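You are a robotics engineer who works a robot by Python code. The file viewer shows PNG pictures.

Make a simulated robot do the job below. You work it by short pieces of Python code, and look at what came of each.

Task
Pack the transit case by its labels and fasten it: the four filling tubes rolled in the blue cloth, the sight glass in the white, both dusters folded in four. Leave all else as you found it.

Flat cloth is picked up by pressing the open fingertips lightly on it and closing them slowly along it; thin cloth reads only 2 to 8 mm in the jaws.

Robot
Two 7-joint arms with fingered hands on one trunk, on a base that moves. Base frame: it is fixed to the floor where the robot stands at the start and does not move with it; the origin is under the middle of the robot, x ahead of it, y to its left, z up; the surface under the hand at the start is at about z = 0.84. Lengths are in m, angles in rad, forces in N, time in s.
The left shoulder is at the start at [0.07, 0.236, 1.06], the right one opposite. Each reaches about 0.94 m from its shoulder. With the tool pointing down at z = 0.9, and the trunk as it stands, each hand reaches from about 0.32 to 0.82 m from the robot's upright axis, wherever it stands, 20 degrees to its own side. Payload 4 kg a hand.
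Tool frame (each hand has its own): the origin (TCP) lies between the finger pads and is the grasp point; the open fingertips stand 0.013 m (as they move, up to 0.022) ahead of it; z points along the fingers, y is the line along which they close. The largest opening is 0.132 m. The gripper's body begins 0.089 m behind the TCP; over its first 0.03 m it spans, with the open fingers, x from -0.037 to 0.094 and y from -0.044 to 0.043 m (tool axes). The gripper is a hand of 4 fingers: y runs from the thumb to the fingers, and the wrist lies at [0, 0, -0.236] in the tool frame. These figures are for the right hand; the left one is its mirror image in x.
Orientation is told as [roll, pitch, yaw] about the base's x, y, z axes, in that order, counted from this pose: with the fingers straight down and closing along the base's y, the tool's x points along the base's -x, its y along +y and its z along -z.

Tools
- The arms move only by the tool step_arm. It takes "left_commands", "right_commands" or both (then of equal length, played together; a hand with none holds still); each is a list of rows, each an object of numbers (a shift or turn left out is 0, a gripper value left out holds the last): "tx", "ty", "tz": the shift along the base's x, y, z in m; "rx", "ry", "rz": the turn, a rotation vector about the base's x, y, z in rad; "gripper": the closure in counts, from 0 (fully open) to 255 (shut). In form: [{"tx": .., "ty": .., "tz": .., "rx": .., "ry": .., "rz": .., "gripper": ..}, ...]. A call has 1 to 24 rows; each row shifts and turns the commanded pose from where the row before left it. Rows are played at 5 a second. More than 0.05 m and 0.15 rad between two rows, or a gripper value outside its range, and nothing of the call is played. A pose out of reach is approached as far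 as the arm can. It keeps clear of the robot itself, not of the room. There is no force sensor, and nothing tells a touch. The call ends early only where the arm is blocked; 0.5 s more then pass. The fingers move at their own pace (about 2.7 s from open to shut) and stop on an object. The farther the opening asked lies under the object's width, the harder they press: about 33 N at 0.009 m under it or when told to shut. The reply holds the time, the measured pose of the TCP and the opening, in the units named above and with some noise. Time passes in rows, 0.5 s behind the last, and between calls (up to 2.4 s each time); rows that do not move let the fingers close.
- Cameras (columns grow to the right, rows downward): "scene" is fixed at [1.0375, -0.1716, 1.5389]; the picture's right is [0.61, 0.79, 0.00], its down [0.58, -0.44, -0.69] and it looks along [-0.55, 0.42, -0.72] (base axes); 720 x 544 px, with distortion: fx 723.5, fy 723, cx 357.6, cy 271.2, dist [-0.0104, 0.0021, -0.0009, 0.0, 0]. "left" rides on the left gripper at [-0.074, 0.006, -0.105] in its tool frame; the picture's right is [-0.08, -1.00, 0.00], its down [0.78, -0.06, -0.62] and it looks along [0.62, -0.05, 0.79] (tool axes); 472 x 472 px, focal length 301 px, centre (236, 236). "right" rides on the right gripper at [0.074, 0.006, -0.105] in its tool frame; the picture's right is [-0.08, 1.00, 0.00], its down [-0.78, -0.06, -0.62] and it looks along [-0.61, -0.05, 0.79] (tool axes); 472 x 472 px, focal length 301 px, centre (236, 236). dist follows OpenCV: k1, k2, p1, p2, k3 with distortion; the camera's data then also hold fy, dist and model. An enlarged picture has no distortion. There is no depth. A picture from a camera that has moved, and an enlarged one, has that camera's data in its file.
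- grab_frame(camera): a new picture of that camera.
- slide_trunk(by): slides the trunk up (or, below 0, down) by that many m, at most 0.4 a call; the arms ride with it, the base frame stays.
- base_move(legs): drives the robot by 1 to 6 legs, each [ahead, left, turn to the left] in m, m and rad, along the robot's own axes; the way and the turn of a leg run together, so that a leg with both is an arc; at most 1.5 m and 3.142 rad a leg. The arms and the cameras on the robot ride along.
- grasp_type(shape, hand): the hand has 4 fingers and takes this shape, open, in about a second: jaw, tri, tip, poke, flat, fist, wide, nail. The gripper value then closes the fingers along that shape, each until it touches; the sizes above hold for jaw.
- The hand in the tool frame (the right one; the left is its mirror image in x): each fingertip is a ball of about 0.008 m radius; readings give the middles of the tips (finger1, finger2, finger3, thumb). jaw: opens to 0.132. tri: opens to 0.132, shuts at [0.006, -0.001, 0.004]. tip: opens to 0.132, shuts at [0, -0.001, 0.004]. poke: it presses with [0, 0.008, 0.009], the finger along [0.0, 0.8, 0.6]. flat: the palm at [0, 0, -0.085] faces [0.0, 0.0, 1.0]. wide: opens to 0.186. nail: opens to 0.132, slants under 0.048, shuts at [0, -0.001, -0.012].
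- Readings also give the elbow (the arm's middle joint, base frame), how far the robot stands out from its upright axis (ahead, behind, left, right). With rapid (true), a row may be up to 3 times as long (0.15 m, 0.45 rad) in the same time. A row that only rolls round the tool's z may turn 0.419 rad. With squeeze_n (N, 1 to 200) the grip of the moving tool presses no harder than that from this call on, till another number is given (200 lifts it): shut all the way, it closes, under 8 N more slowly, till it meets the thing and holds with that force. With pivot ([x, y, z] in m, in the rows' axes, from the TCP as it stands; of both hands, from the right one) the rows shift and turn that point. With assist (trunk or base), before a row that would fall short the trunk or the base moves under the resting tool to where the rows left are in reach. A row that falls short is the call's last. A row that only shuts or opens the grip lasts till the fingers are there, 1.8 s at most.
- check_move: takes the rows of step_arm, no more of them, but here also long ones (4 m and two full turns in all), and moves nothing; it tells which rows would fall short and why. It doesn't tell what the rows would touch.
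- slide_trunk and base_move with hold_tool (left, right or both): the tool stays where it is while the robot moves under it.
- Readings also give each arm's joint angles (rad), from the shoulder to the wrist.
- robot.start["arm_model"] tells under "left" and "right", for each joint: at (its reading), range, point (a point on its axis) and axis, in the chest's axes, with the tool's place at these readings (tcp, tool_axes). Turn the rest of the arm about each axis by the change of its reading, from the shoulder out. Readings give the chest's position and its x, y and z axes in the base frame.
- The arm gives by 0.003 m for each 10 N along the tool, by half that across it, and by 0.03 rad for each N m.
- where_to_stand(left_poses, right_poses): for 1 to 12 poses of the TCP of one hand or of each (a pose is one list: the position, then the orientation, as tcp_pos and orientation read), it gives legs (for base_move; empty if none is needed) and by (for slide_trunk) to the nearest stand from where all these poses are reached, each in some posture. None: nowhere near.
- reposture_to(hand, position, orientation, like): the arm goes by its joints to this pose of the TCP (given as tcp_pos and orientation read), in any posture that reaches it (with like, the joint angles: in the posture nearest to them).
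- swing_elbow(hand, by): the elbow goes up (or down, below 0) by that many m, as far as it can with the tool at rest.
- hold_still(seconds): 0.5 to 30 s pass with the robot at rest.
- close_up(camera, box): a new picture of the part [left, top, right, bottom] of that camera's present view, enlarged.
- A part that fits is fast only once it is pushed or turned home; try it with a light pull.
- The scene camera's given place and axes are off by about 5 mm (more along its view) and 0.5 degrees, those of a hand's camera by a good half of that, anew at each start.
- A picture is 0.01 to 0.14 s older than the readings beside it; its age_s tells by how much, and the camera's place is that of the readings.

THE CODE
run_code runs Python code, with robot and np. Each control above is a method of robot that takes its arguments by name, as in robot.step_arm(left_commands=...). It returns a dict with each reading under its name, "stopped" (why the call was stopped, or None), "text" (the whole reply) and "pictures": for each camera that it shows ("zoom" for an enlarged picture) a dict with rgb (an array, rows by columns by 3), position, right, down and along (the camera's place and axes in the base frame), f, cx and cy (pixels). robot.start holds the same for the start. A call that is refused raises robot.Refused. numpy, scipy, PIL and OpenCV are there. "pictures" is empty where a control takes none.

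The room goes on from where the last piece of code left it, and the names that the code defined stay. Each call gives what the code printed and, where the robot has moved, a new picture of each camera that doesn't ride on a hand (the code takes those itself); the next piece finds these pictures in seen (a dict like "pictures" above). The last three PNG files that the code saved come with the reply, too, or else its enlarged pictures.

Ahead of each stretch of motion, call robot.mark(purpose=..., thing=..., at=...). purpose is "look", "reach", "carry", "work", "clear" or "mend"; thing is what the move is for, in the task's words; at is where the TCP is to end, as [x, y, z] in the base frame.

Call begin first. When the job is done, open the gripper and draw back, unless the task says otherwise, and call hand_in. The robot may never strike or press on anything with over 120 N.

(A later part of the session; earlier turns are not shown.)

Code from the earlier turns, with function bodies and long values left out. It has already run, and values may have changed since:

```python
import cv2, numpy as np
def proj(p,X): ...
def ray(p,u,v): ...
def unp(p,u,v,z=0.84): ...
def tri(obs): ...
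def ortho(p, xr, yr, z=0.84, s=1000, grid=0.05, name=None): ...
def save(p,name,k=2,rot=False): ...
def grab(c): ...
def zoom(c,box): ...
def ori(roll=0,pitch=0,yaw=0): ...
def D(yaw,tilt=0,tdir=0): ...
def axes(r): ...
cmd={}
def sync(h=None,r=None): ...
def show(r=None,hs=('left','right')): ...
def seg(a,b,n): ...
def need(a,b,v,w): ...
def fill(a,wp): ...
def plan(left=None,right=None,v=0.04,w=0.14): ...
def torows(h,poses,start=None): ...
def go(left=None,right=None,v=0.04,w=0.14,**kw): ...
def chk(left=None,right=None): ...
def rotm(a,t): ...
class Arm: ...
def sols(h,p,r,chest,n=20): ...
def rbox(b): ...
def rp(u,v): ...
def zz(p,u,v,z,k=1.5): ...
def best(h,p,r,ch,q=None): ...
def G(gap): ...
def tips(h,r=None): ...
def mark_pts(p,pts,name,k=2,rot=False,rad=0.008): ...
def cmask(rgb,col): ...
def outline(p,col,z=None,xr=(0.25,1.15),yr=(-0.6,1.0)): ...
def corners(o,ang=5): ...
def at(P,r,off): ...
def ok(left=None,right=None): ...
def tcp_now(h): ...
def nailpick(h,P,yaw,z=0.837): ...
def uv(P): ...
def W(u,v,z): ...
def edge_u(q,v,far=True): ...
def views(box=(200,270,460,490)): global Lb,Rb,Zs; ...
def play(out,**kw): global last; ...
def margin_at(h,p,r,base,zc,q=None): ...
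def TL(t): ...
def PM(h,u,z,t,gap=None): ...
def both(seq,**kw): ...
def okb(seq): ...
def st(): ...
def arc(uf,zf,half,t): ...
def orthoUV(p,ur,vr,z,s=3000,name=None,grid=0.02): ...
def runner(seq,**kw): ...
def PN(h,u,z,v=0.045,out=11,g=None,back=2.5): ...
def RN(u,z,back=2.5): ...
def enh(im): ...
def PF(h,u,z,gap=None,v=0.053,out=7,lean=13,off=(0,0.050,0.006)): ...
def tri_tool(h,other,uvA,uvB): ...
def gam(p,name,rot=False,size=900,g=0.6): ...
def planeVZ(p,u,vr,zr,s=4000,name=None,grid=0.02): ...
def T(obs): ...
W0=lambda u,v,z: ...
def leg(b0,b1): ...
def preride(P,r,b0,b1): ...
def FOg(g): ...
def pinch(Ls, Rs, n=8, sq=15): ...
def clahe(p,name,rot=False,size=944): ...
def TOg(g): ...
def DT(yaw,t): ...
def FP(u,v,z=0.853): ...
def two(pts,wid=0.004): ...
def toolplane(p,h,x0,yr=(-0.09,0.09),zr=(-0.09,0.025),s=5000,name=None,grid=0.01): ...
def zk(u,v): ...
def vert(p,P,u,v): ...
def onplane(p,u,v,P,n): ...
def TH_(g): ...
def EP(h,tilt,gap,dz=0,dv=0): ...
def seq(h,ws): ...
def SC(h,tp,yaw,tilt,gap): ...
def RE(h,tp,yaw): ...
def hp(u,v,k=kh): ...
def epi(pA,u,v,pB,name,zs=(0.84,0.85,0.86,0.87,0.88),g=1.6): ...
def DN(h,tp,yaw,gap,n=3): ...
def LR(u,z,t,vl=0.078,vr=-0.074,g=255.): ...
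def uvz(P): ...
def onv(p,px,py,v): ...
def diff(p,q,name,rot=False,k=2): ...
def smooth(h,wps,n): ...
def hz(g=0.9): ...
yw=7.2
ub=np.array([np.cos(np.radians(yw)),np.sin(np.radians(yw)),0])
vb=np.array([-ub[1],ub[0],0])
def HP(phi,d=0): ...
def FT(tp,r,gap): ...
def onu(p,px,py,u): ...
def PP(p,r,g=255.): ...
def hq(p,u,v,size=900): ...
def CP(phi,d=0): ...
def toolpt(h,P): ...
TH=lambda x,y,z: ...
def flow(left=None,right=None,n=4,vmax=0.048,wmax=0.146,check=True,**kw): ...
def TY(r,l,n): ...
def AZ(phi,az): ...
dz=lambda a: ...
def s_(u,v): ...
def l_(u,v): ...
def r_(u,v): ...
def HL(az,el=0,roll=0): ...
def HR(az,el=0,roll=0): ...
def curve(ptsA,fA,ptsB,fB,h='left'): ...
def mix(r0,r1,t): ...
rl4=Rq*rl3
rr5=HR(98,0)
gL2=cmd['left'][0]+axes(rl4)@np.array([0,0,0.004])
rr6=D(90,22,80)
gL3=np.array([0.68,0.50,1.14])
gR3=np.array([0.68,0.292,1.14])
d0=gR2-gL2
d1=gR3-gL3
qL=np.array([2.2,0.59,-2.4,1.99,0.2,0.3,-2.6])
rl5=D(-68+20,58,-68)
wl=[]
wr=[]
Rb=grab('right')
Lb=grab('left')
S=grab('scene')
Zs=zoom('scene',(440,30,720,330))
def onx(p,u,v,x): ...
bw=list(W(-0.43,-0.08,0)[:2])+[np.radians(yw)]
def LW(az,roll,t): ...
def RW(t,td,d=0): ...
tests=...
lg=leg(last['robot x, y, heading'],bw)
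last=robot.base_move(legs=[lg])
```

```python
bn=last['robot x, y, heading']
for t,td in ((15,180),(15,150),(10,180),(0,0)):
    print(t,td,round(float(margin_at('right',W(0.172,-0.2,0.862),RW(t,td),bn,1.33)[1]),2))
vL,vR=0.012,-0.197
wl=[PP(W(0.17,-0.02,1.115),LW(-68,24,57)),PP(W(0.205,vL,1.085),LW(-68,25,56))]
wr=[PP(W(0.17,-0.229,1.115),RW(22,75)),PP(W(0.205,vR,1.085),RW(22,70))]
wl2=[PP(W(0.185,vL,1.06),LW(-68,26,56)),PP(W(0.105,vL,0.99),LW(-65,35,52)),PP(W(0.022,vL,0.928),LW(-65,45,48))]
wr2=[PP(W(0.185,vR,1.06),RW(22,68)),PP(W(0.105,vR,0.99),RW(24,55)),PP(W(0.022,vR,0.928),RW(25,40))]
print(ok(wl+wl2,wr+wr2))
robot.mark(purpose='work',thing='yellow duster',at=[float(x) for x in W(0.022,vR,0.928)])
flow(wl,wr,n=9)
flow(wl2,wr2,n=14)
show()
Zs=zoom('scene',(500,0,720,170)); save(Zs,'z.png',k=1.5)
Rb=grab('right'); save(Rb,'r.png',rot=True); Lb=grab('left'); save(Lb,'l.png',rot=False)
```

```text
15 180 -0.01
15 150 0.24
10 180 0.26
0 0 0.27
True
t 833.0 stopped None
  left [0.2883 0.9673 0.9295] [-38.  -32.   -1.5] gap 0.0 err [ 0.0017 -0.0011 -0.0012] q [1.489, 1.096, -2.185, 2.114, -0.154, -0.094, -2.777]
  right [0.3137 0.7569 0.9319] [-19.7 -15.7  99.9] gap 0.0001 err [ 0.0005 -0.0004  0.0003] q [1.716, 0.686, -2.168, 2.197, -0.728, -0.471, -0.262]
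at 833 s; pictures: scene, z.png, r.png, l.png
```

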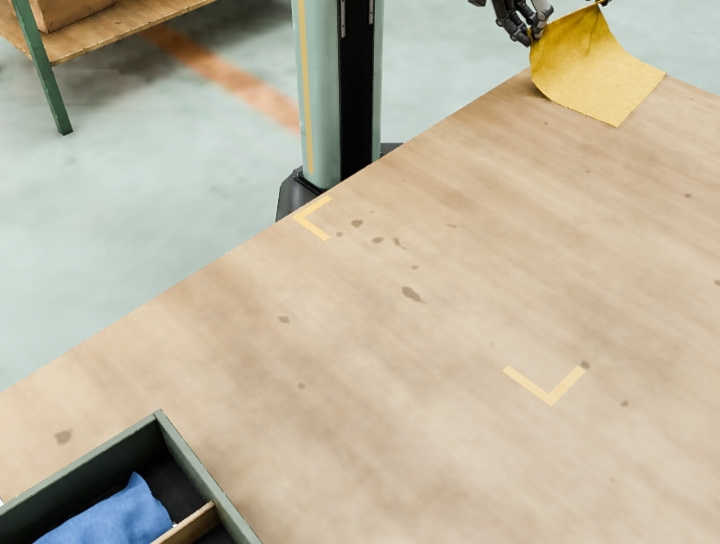

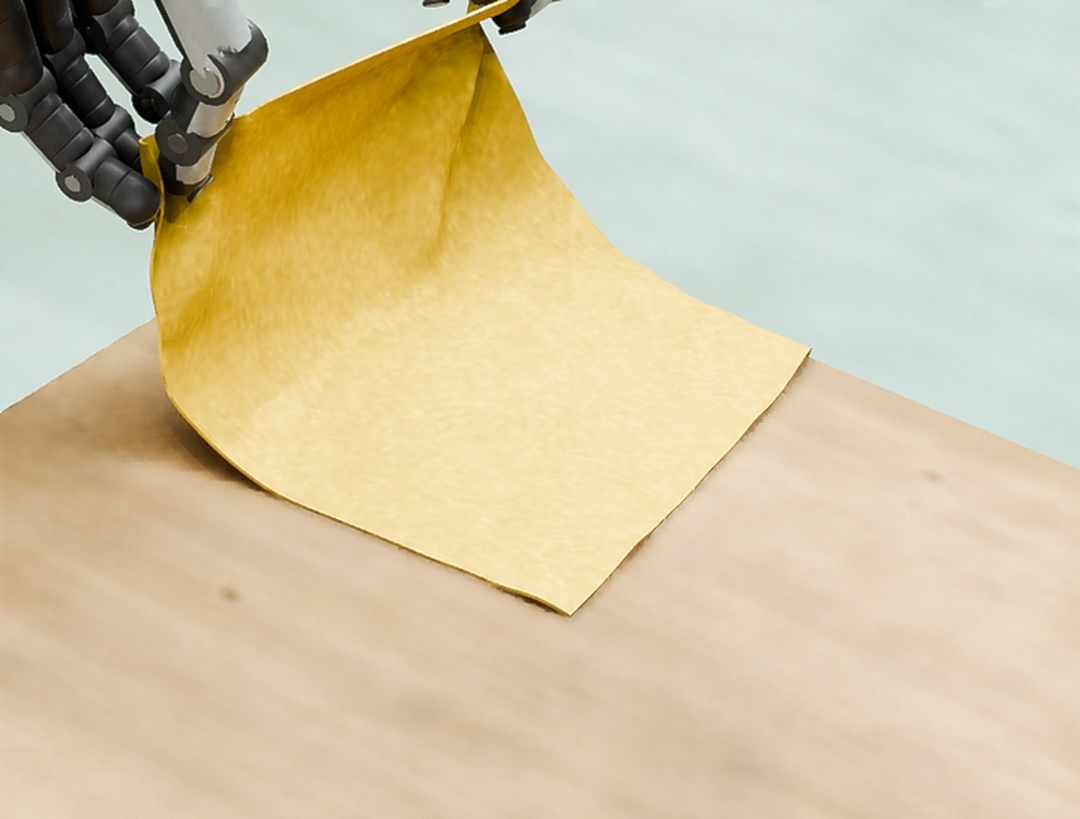

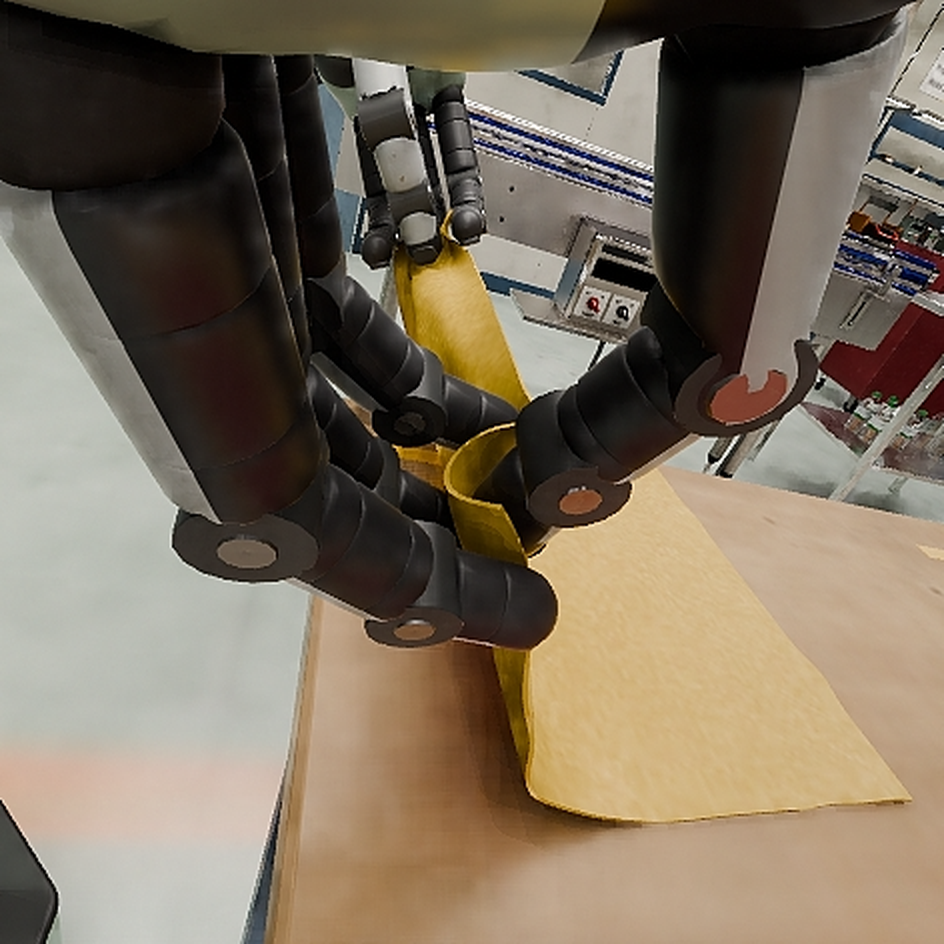

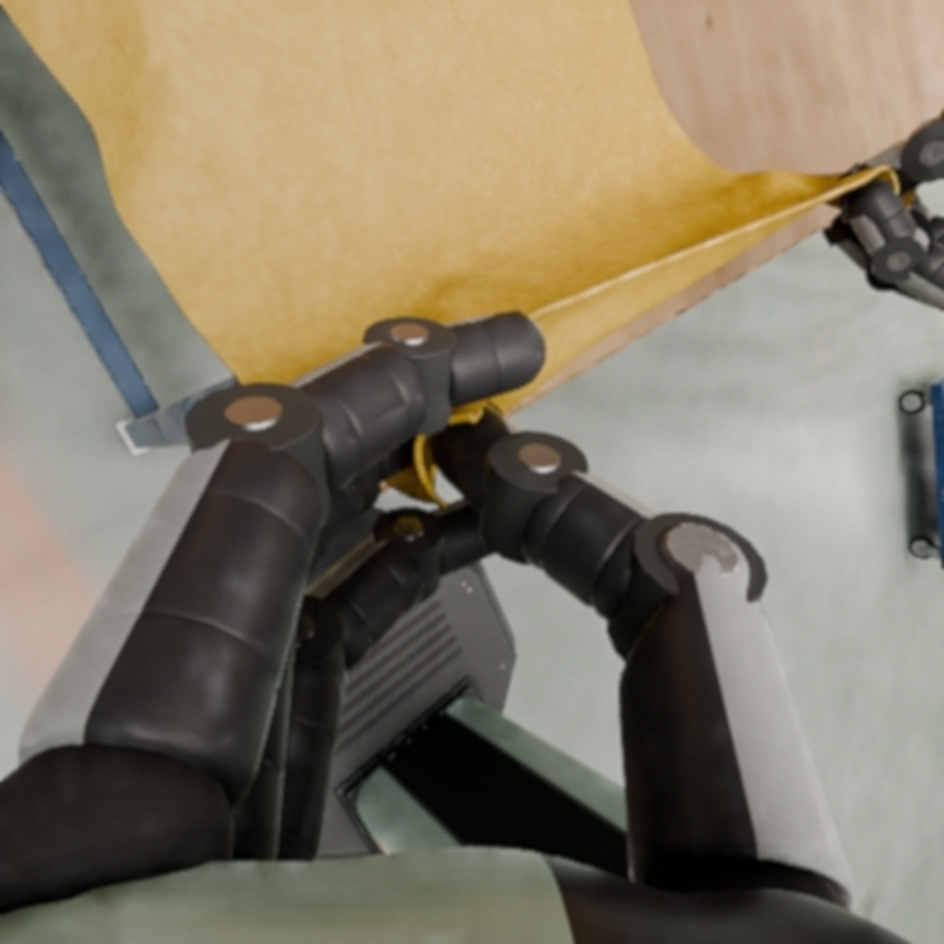

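```python
for q in [(570,613),(690,490),(808,349),(400,543),(275,492)]: print('scene',q,uvz(zz(Zs,*q,0.841)))
for q in [(911,800),(780,630),(660,470),(750,812),(640,820)]: print('right',q,uvz(unp(Rb,*rp(*q),0.841)))
for q in [(0,8),(90,130),(115,210),(235,378)]: print('left',q,uvz(unp(Lb,q[0]/2,q[1]/2,0.83)),uvz(unp(Lb,q[0]/2,q[1]/2,0.82)))
for q in [(630,0),(660,90)]: print('left',q,uvz(unp(Lb,q[0]/2,q[1]/2,0.841)))
X=T([s_(570,613),(Rb,)+rp(911,800)])
a=orthoUV(Zs,(-0.03,0.25),(-0.27,0.07),0.841,s=2500,name='o1.png'); a=orthoUV(Rb,(-0.03,0.25),(-0.27,0.07),0.841,s=2500,name='o2.png'); a=orthoUV(Lb,(-0.03,0.25),(-0.27,0.07),0.841,s=2500,name='o3.png')
```

```text
scene (570, 613) [ 0.2156 -0.2109  0.841 ]
scene (690, 490) [ 0.2054 -0.1146  0.841 ]
scene (808, 349) [0.1873 0.0013 0.841 ]
scene (400, 543) [ 0.1513 -0.2166  0.841 ]
scene (275, 492) [ 0.1021 -0.2213  0.841 ]
right (911, 800) [ 0.2181 -0.2133  0.841 ]
right (780, 630) [ 0.2091 -0.1363  0.841 ]
right (660, 470) [ 0.1975 -0.0126  0.841 ]
right (750, 812) [ 0.1425 -0.2193  0.841 ]
right (640, 820) [ 0.1002 -0.2226  0.841 ]
left (0, 8) [0.1635 0.0366 0.83  ] [0.1689 0.0345 0.82  ]
left (90, 130) [0.1314 0.0309 0.83  ] [0.1352 0.0285 0.82  ]
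left (115, 210) [0.1099 0.0354 0.83  ] [0.1126 0.0332 0.82  ]
left (235, 378) [0.0534 0.0274 0.83  ] [0.0534 0.0248 0.82  ]
left (630, 0) [ 0.1385 -0.2122  0.841 ]
left (660, 90) [ 0.0987 -0.2164  0.841 ]
[0.5095 0.7664 0.8425] [ 0.2166 -0.2137] [0.0004 0.0004]
at 833 s; pictures: o1.png, o2.png, o3.png
```

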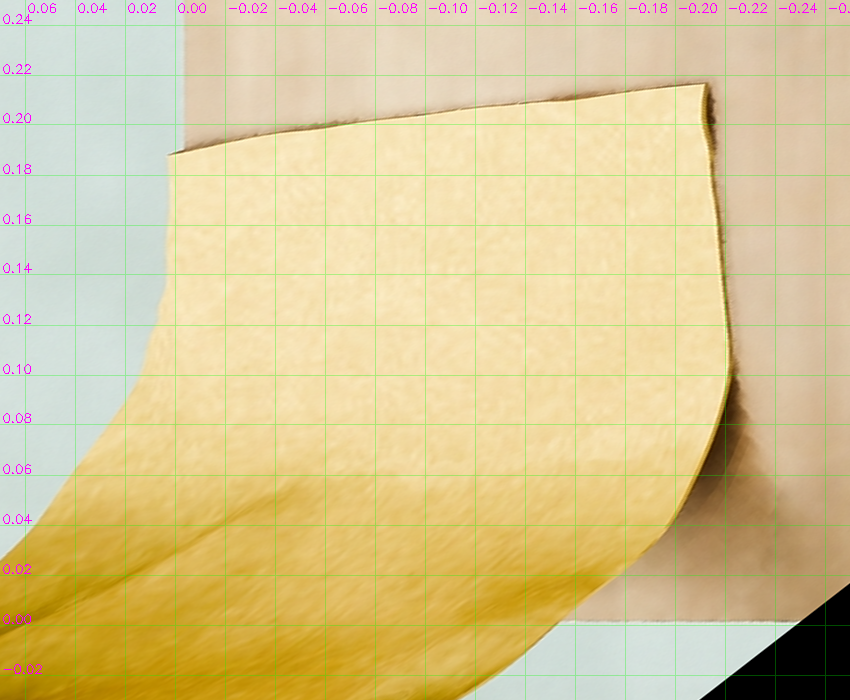

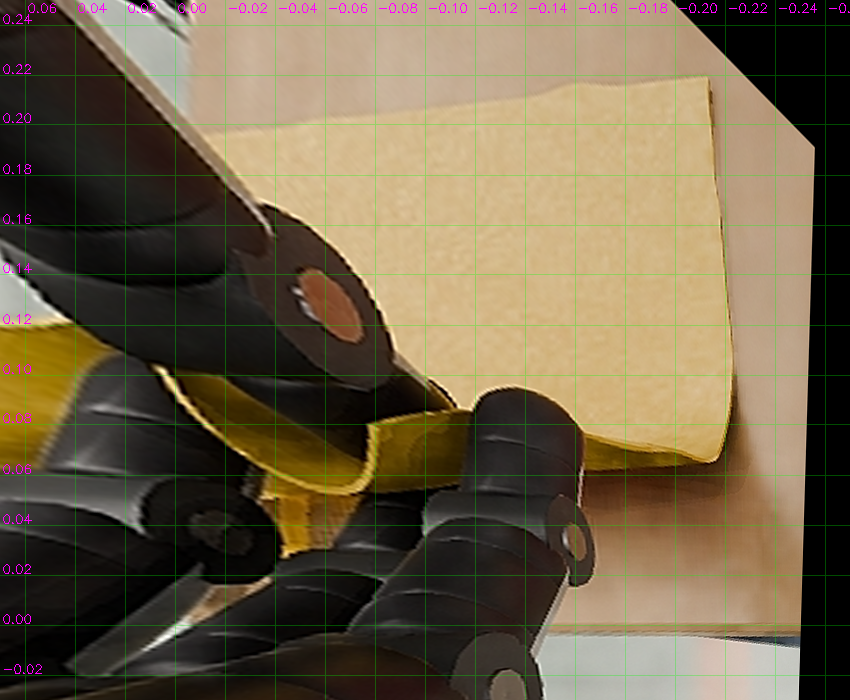

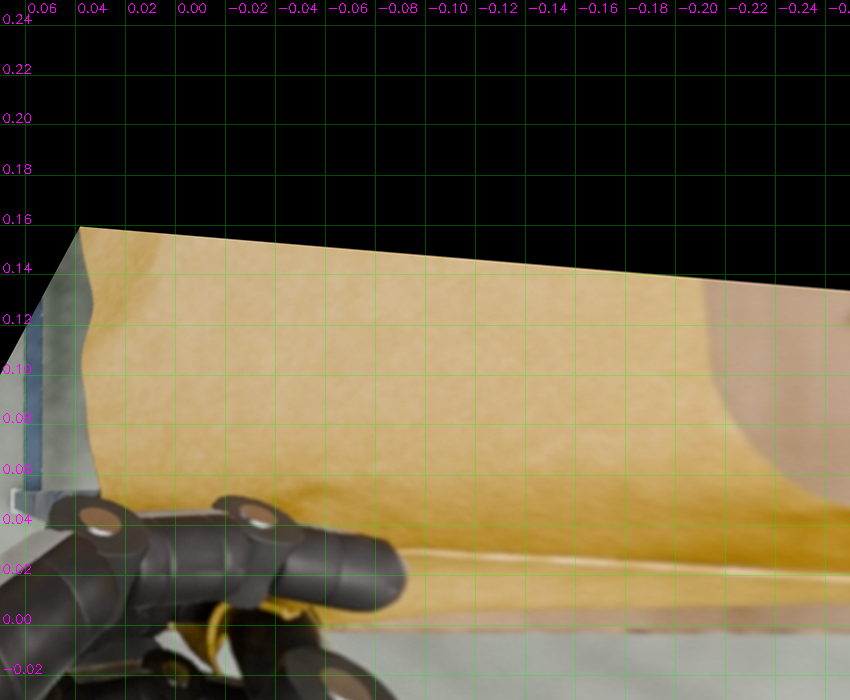

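```python
robot.mark(purpose='work',thing='yellow duster',at=[float(x) for x in W(0.193,-0.196,0.862)])
last=robot.base_move(legs=[[0.07,0,0]]); sync(); cmd['left'][2]=255.; cmd['right'][2]=255.
print(uv(np.r_[last['robot x, y, heading'][:2],0]),uvz(cmd['left'][0]),uvz(cmd['right'][0]))
wl=[PP(W(0.135,0.012,0.905),LW(-75,68,46)),PP(W(0.160,0.012,0.872),LW(-82,86,44))]
wr=[PP(W(0.155,-0.196,0.905),RW(16,110,3)),PP(W(0.190,-0.196,0.870),RW(20,160,5))]
print(ok(wl,wr))
flow(wl,wr,n=10)
show()
Zs=zoom('scene',(520,0,720,160)); save(Zs,'z.png',k=1.5)
Rb=grab('right'); save(Rb,'r.png',rot=True); Lb=grab('left'); save(Lb,'l.png',rot=True)
```

```text
[-0.374  -0.1025] [0.0918 0.015  0.93  ] [ 0.092  -0.1981  0.9312]
True
t 837.6 stopped None
  left [0.4259 0.9866 0.8754] [-43.9  -3.   12.1] gap 0.0 err [0.0015 0.0007 0.0005] q [1.408, 0.838, -2.073, 1.644, -0.33, 0.307, -2.241]
  right [0.4819 0.7812 0.8754] [ 18.4  -8.5 100.8] gap 0.0001 err [-0.0004  0.0009  0.0016] q [1.569, 0.096, -2.272, 0.96, -1.063, 0.716, -0.724]
at 838 s; pictures: scene, z.png, r.png, l.png
```

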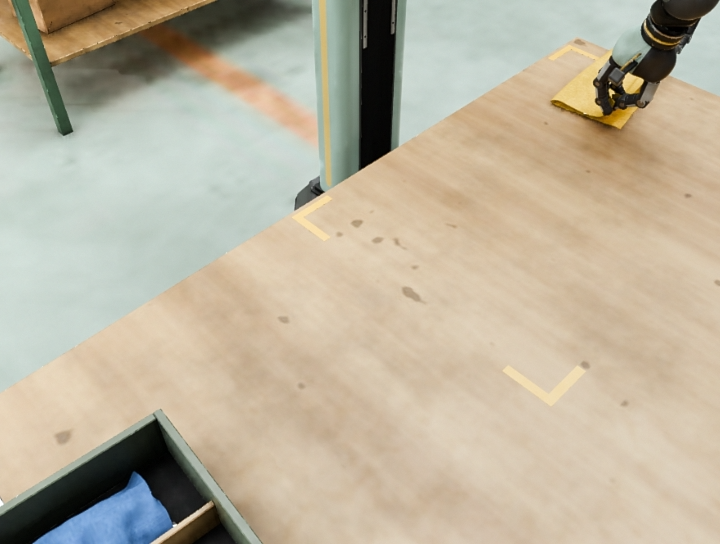

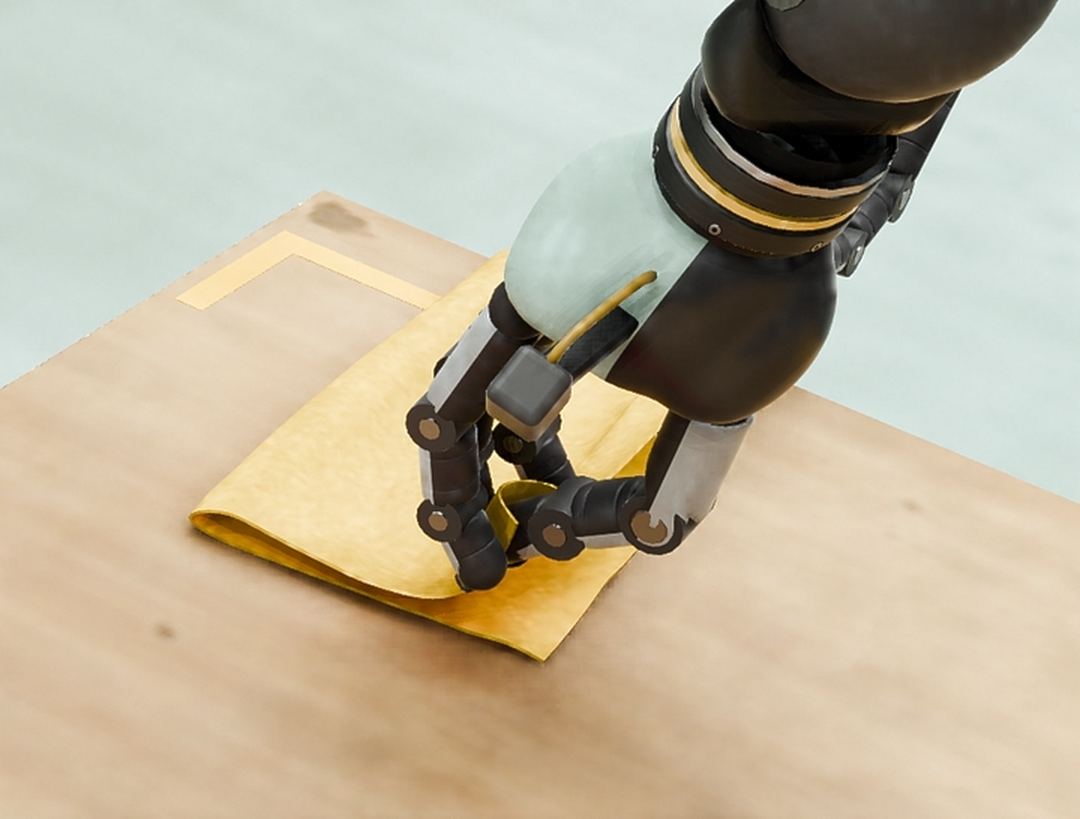

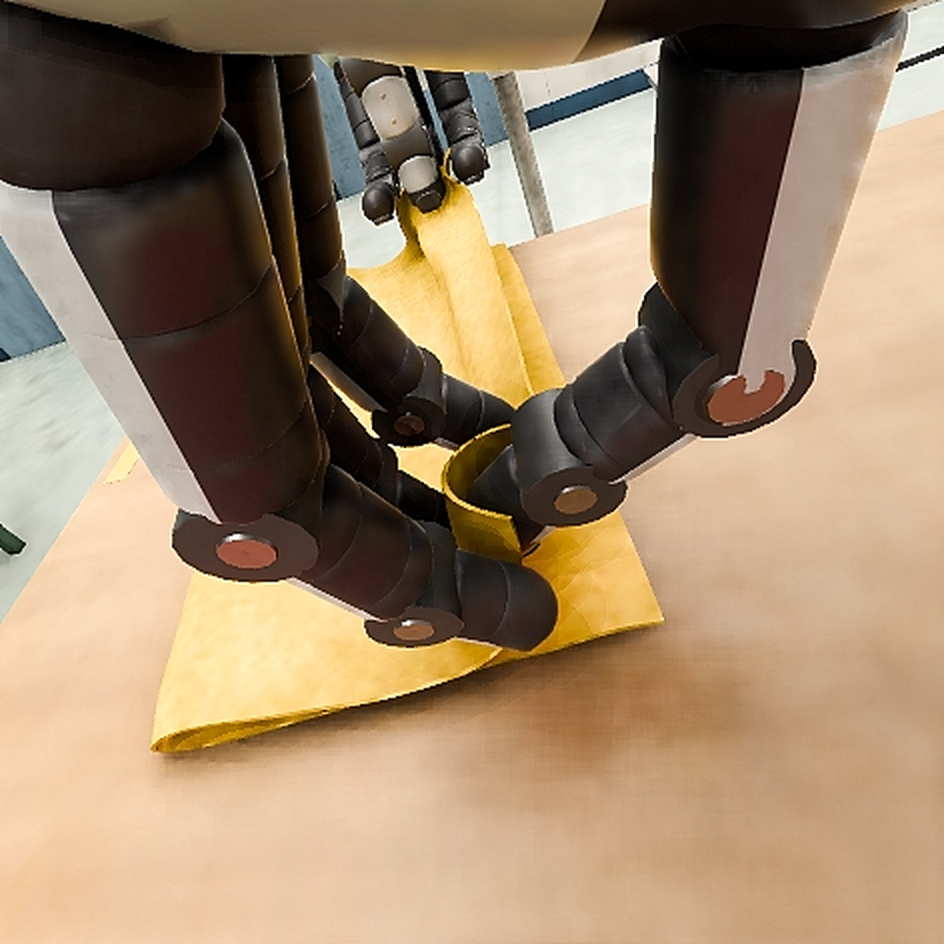

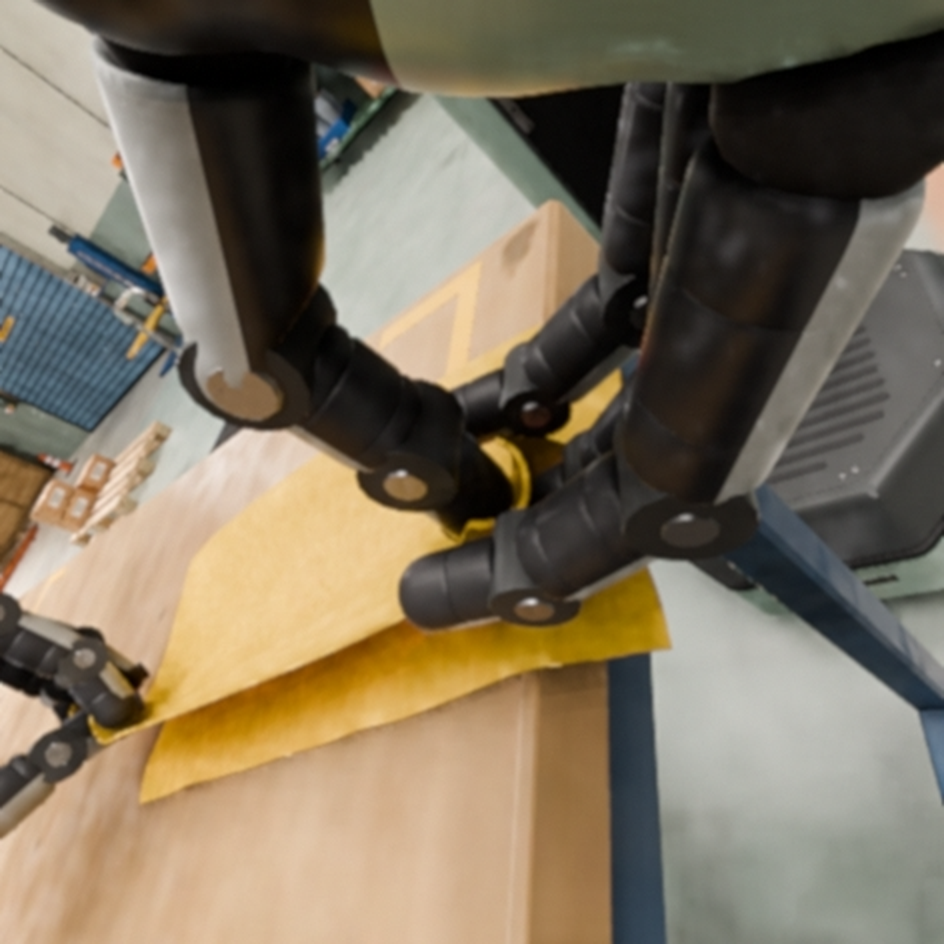

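```python
T([s_(189,519),(Rb,)+rp(151,746)]); T([s_(543,660),(Rb,)+rp(663,622)]); T([(Lb,)+rp(140,803),(Rb,)+rp(663,622)])
for q in [(300,412),(400,325),(500,255)]: print('spine',uvz(zz(Zs,*q,0.847)))
for q in [(530,672),(400,720),(250,772)]: print('far',uvz(unp(Lb,*rp(*q),0.841)))
for z in (0.835,0.825,0.815): print('left corner',uvz(unp(Lb,*rp(670,648),z)))
T([(Rb,)+rp(505,245),(Lb,)+rp(530,672)])
for q in [(400,622),(300,665),(200,708)]:
    print('held edge',[uvz(unp(Lb,*rp(*q),z)) for z in (0.865,0.875)])
_=curve([(400,622),(300,665),(200,708)],lambda u,v:(Lb,)+rp(u,v),[(470,200),(492,250),(510,320),(530,385)],lambda u,v:(Rb,)+rp(u,v))
```

```text
[0.3923 0.7372 0.8432] [ 0.0966 -0.2279] [0.0002 0.0002]
[0.5174 0.7661 0.8442] [ 0.2244 -0.215 ] [0.0008 0.0008]
[0.5152 0.7689 0.8399] [ 0.2225 -0.2119] [0.0025 0.0025]
spine [ 0.0883 -0.1514  0.847 ]
spine [ 0.0808 -0.0775  0.847 ]
spine [ 0.0795 -0.0096  0.847 ]
far [0.1868 0.0049 0.841 ]
far [ 0.1951 -0.0407  0.841 ]
far [ 0.208  -0.1184  0.841 ]
left corner [0.1837 0.0375 0.835 ]
left corner [0.1802 0.0322 0.825 ]
left corner [0.1767 0.0269 0.815 ]
[0.4543 0.9787 0.8393] [0.1884 0.0039] [0.0021 0.0021]
held edge [array([ 0.1789, -0.0162,  0.865 ]), array([ 0.1841, -0.0029,  0.875 ])]
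held edge [array([ 0.1844, -0.0588,  0.865 ]), array([ 0.189 , -0.0405,  0.875 ])]
held edge [array([ 0.1922, -0.118 ,  0.865 ]), array([ 0.1959, -0.0928,  0.875 ])]
(400, 622) [470. 200.] [0.4499 0.9644 0.8695] tool [-0.0185 -0.0145  0.0235] 0.0009
(300, 665) [477. 216.] [0.4603 0.9327 0.8738] tool [-0.0222 -0.0413  0.0436] 0.0001
(200, 708) [493. 254.] [0.474  0.8888 0.877 ] tool [-0.0265 -0.0763  0.0732] 0.0
at 838 s; pictures: none, as the robot has not moved
```

```python
rL=LW(-82,86,44); rR=RW(20,160,5)
pL=PP(W(0.159,0.012,0.862),rL); pR=PP(W(0.196,-0.196,0.861),rR)
robot.mark(purpose='clear',thing='yellow duster',at=[float(x) for x in W(0.135,0.08,0.83)])
flow([pL],[pR],n=3)
fL=pL[0]+axes(rL)@np.array([0,0.008,0.005]); fR=pR[0]+axes(rR)@np.array([0,0.008,0.005])
oL=FT(fL,rL,0.035); oR=FT(fR,rR,0.04)
play({'left':seq('left',[(oL,5)]),'right':seq('right',[(oR,5)])})
rS=HP(48,-86)
wl=[FT(fL+0.045*vb+[0,0,-0.004],rL,0.04),FT(W(0.135,0.075,0.825),rS,0.056)]
wr=[(oR[0]+0.006*ub+[0,0,0.04],rR,G(0.045)),(W(0.15,-0.33,0.96),RW(15,80,0),G(0.045))]
flow(wl,wr,n=8)
show()
Zs=zoom('scene',(520,10,700,150)); save(Zs,'z.png',k=1.5)
Rb=grab('right'); save(Rb,'r.png',rot=True); Lb=grab('left'); save(Lb,'l.png',rot=True)
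```

```text
t 843.5 stopped None
  left [0.3976 1.0212 0.8553] [-47.8   0.1  11.3] gap 0.0548 err [ 0.0012 -0.0014  0.0002] q [1.356, 0.902, -2.11, 1.587, -0.272, 0.461, -2.302]
  right [0.4563 0.6438 0.96  ] [ -2.5 -14.8  97.8] gap 0.0447 err [-0.0017  0.0012 -0.    ] q [1.712, 0.904, -1.979, 1.824, -1.03, 0.134, -0.651]
at 844 s; pictures: scene, z.png, r.png, l.png
```

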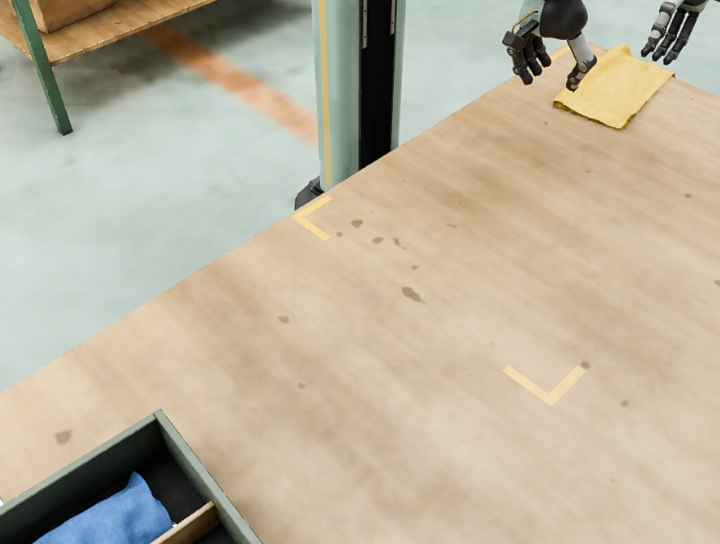

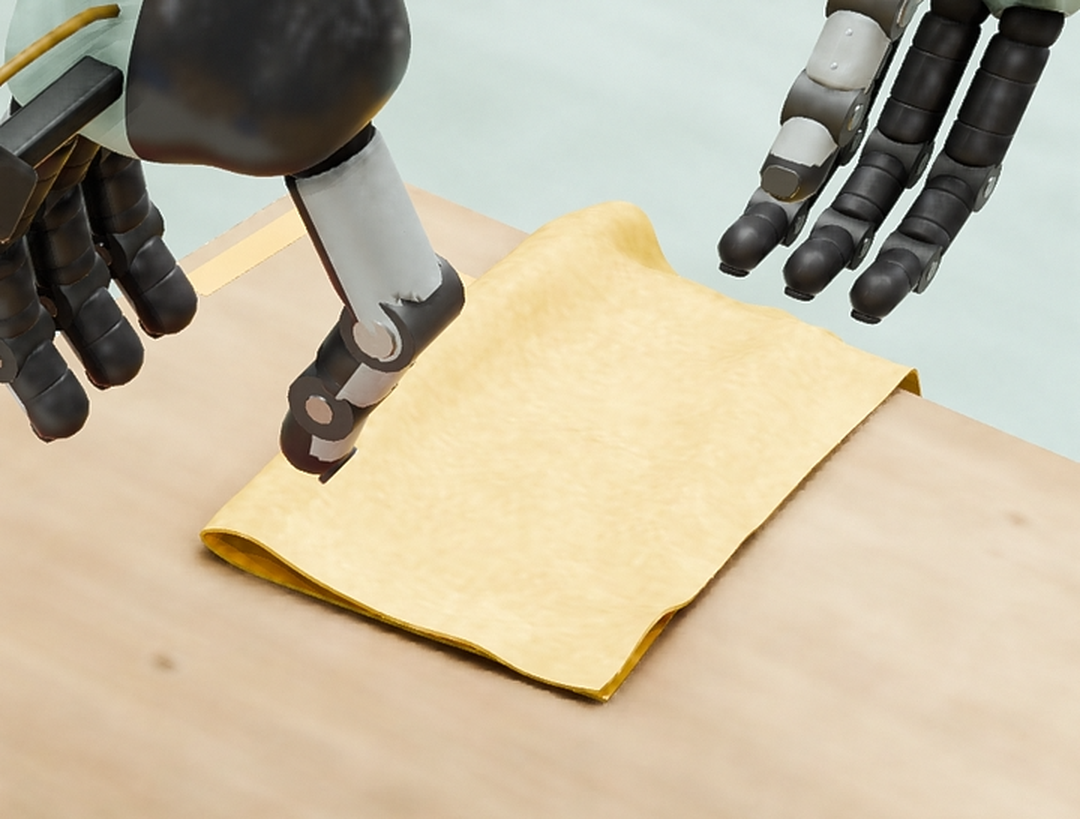

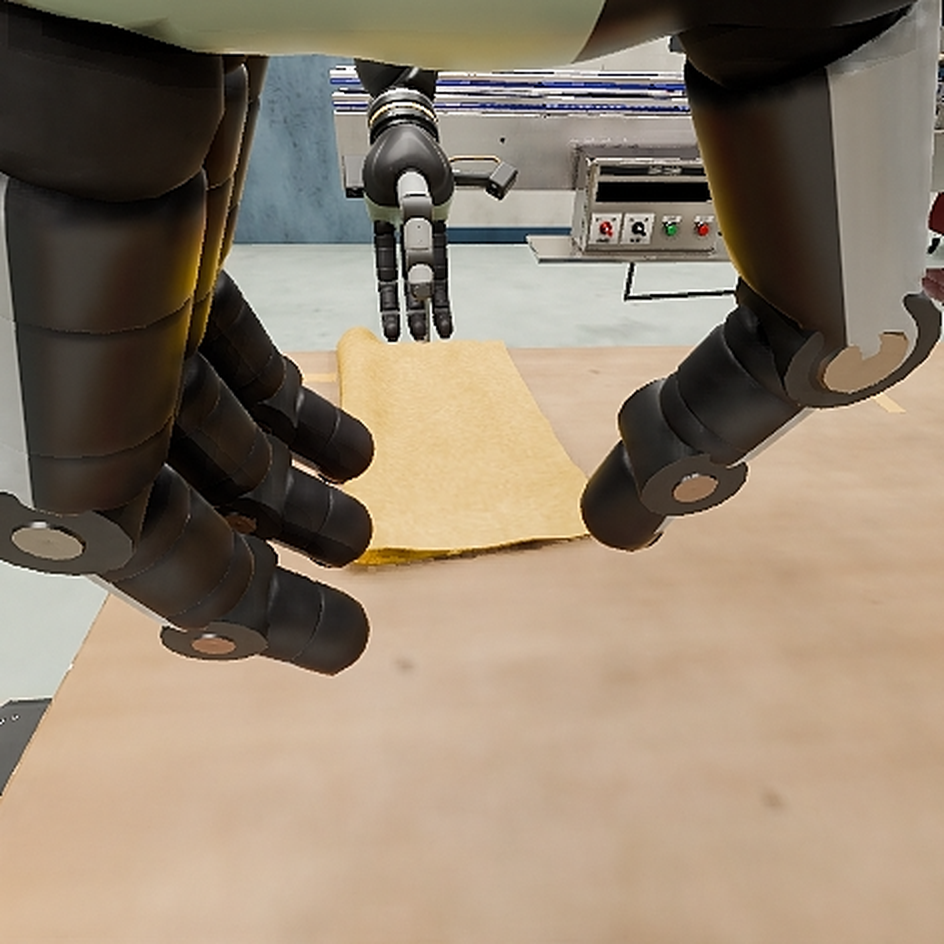

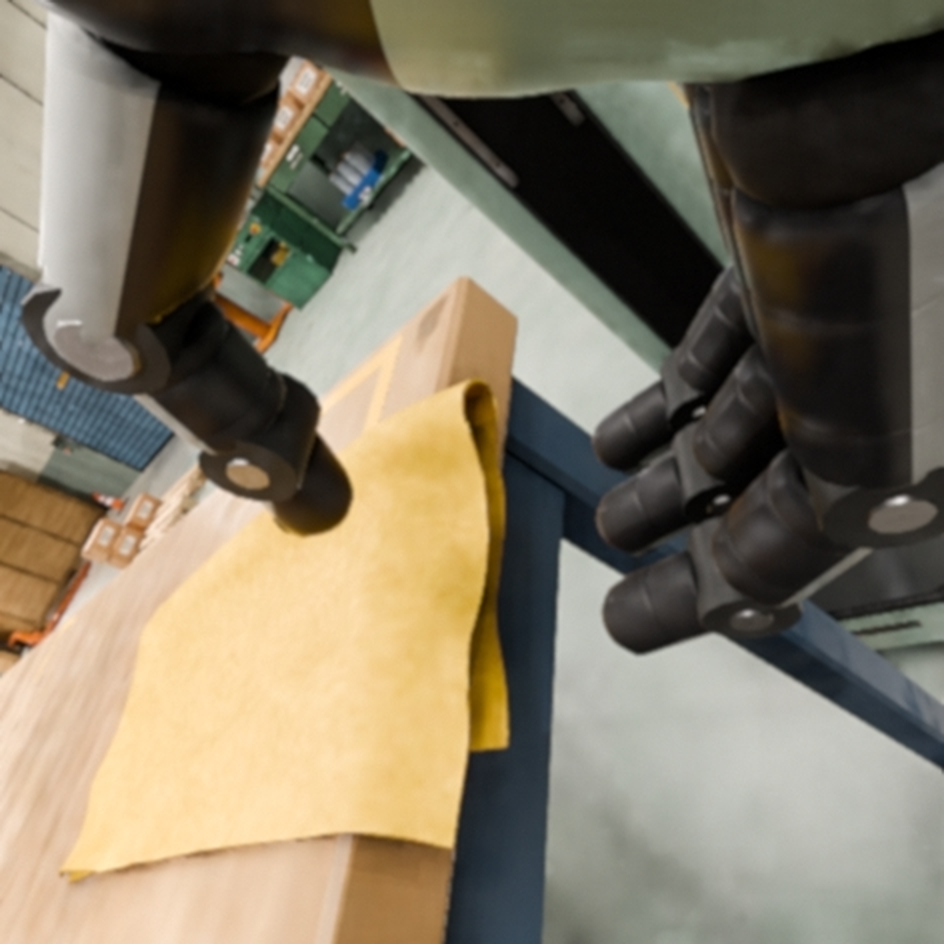

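```python
lb=lambda u,v:(Lb,)+rp(u,v); rb=lambda u,v:(Rb,)+rp(u,v)
print('top far-left at table edge',uvz(unp(Lb,*rp(352,834),0.842)))
print('top corner'); T([lb(454,849),s_(920,392)])
for z in (0.835,0.825,0.815): print('top corner',uvz(unp(Lb,*rp(454,849),z)),'low corner',uvz(unp(Lb,*rp(509,748),z)),'mid top',uvz(unp(Lb,*rp(486,570),z)),'mid low',uvz(unp(Lb,*rp(503,550),z)))
print('spine left'); T([lb(478,381),s_(622,202)]); T([lb(478,381),rb(357,328)])
print('right corners',uvz(zz(Zs,605,700,0.841)),uvz(zz(Zs,600,690,0.844)),uvz(zz(Zs,200,537,0.845)))
a=orthoUV(Zs,(0.03,0.27),(-0.27,0.07),0.843,s=2500,name='o1.png'); a=orthoUV(Lb,(0.03,0.27),(-0.27,0.07),0.843,s=2500,name='o2.png')
```

```text
top far-left at table edge [0.1977 0.0123 0.842 ]
top corner
[0.4606 1.0019 0.8252] [0.1976 0.0262] [0. 0.]
top corner [0.1983 0.0378 0.835 ] low corner [0.1812 0.0503 0.835 ] mid top [0.1399 0.037  0.835 ] mid low [0.1361 0.0424 0.835 ]
top corner [0.1976 0.0259 0.825 ] low corner [0.1785 0.0399 0.825 ] mid top [0.1324 0.0251 0.825 ] mid low [0.1281 0.0311 0.825 ]
top corner [0.1968 0.0141 0.815 ] low corner [0.1758 0.0295 0.815 ] mid top [0.1249 0.0131 0.815 ] mid low [0.1202 0.0198 0.815 ]
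spine left
[0.3446 0.9944 0.8431] [0.0815 0.0332] [0.0013 0.0013]
[0.3476 0.9961 0.8434] [0.0847 0.0346] [0.0029 0.0029]
right corners [ 0.225  -0.2115  0.841 ] [ 0.2232 -0.2126  0.844 ] [ 0.1008 -0.2303  0.845 ]
at 844 s; pictures: o1.png, o2.png
```

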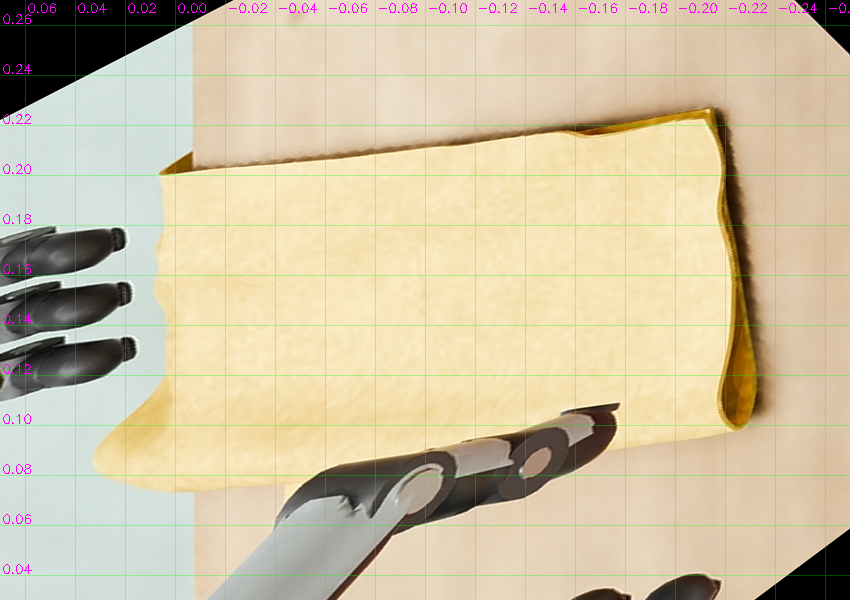

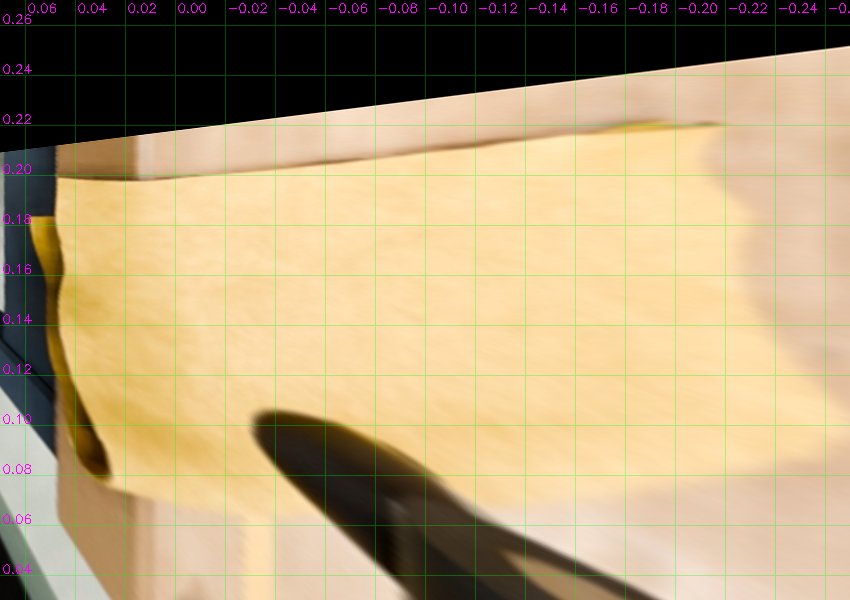

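```python
rS=HP(48,-88); u0=0.137
robot.mark(purpose='reach',thing='yellow duster',at=[float(x) for x in W(u0,0.018,0.845)])
wl=[FT(W(u0,0.052,0.802),rS,0.056),FT(W(u0,0.022,0.800),rS,0.056),FT(W(u0,0.0145,0.808),rS,0.052),FT(W(u0,0.0145,0.827),rS,0.035)]
flow(wl,None,n=10)
show(hs=('left',)); print([uvz(t) for t in tips('left')])
Zs=zoom('scene',(600,20,700,100)); save(Zs,'z.png',k=1.5)
Lb=grab('left'); save(Lb,'l.png',rot=True)
```

```text
t 846.0 stopped None
  left [0.4046 0.9683 0.8484] [-47.7   0.2   9.3] gap 0.038 err [ 0.0005 -0.0013 -0.0009] q [1.326, 0.798, -2.075, 1.573, -0.278, 0.407, -2.269]
[array([0.1597, 0.0159, 0.8245]), array([0.1373, 0.0146, 0.8253]), array([0.1139, 0.0135, 0.824 ]), array([ 0.1385, -0.0213,  0.8669])]
at 846 s; pictures: scene, z.png, l.png
```

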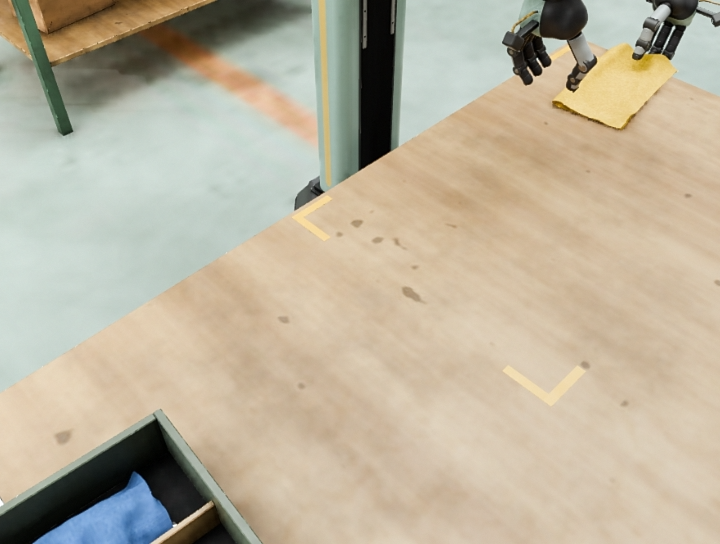

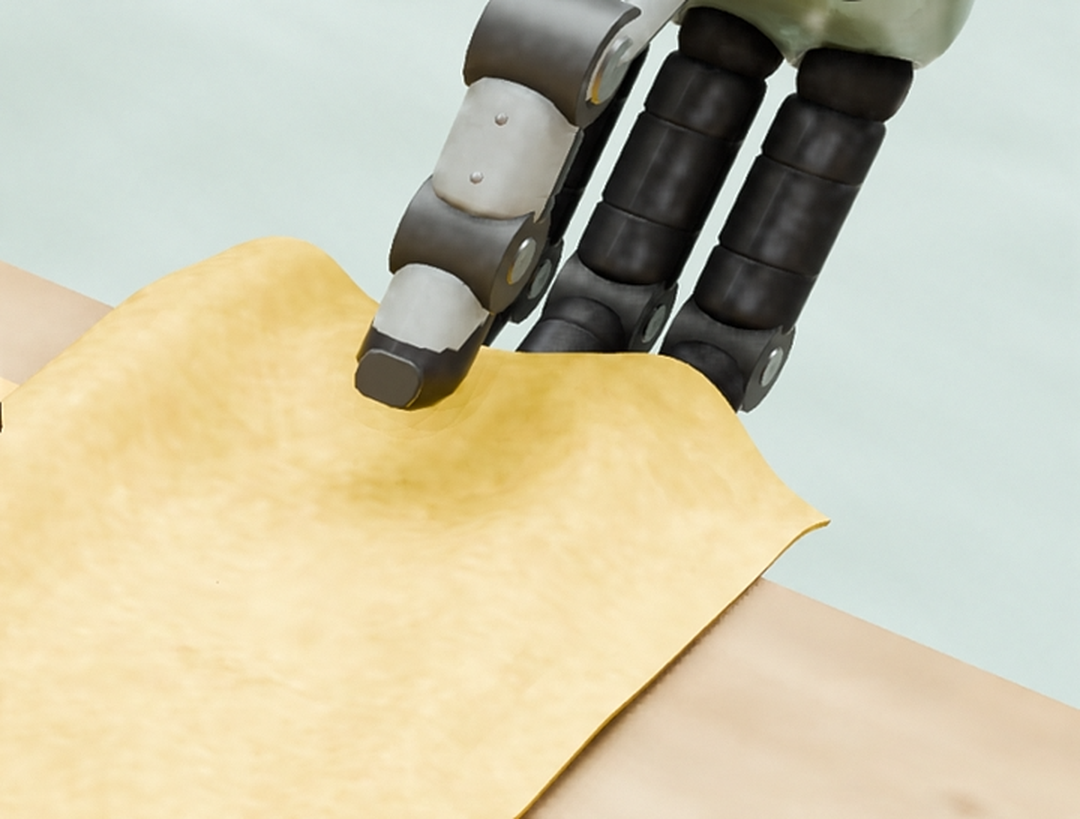

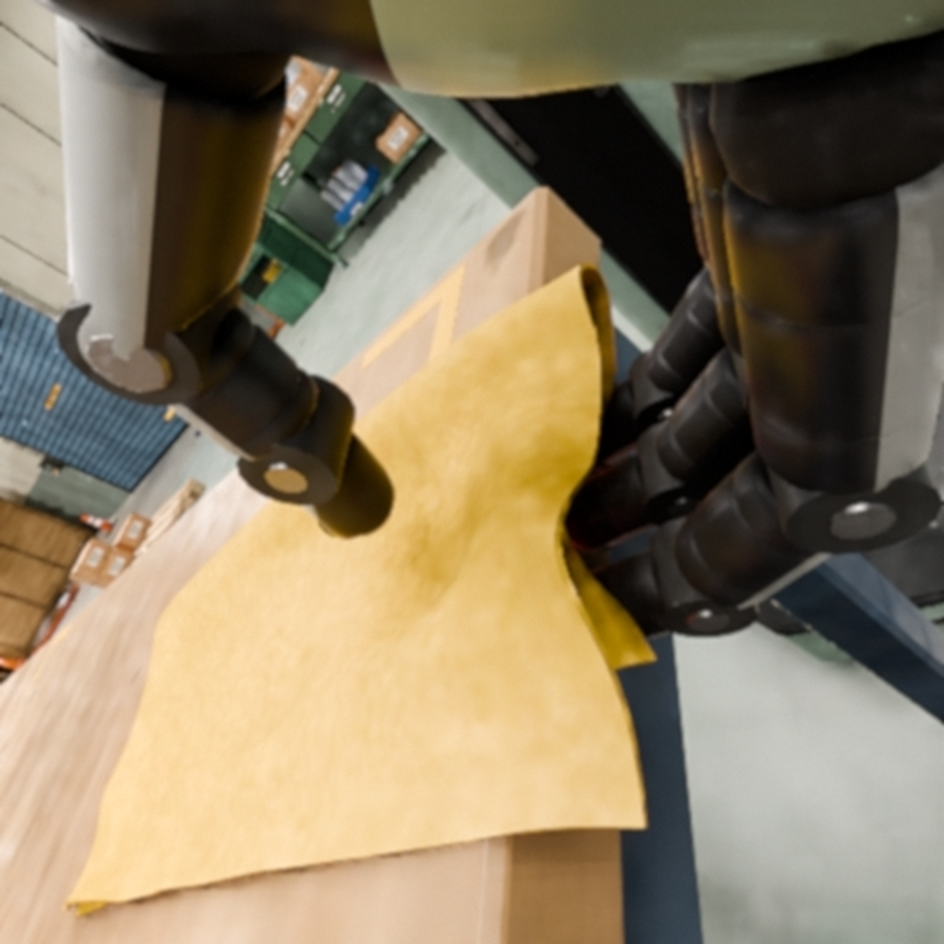

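```python
e1=FT(W(u0,0.019,0.838),rS,0.012); e2=FT(W(u0,0.018,0.842),rS,0.0)
play({'left':seq('left',[(e1,3),(e2,2),(e2,2)])},squeeze_n=15)
show(hs=('left',))
Zs=zoom('scene',(600,20,700,100)); save(Zs,'z.png',k=1.5)
Lb=grab('left'); save(Lb,'l.png',rot=True)
```

```text
t 848.0 stopped None
  left [0.4017 0.9833 0.8512] [-47.8   0.3   9.3] gap 0.0 err [-0.0001 -0.0013 -0.0001] q [1.333, 0.827, -2.082, 1.574, -0.283, 0.433, -2.288]
at 849 s; pictures: scene, z.png, l.png
```

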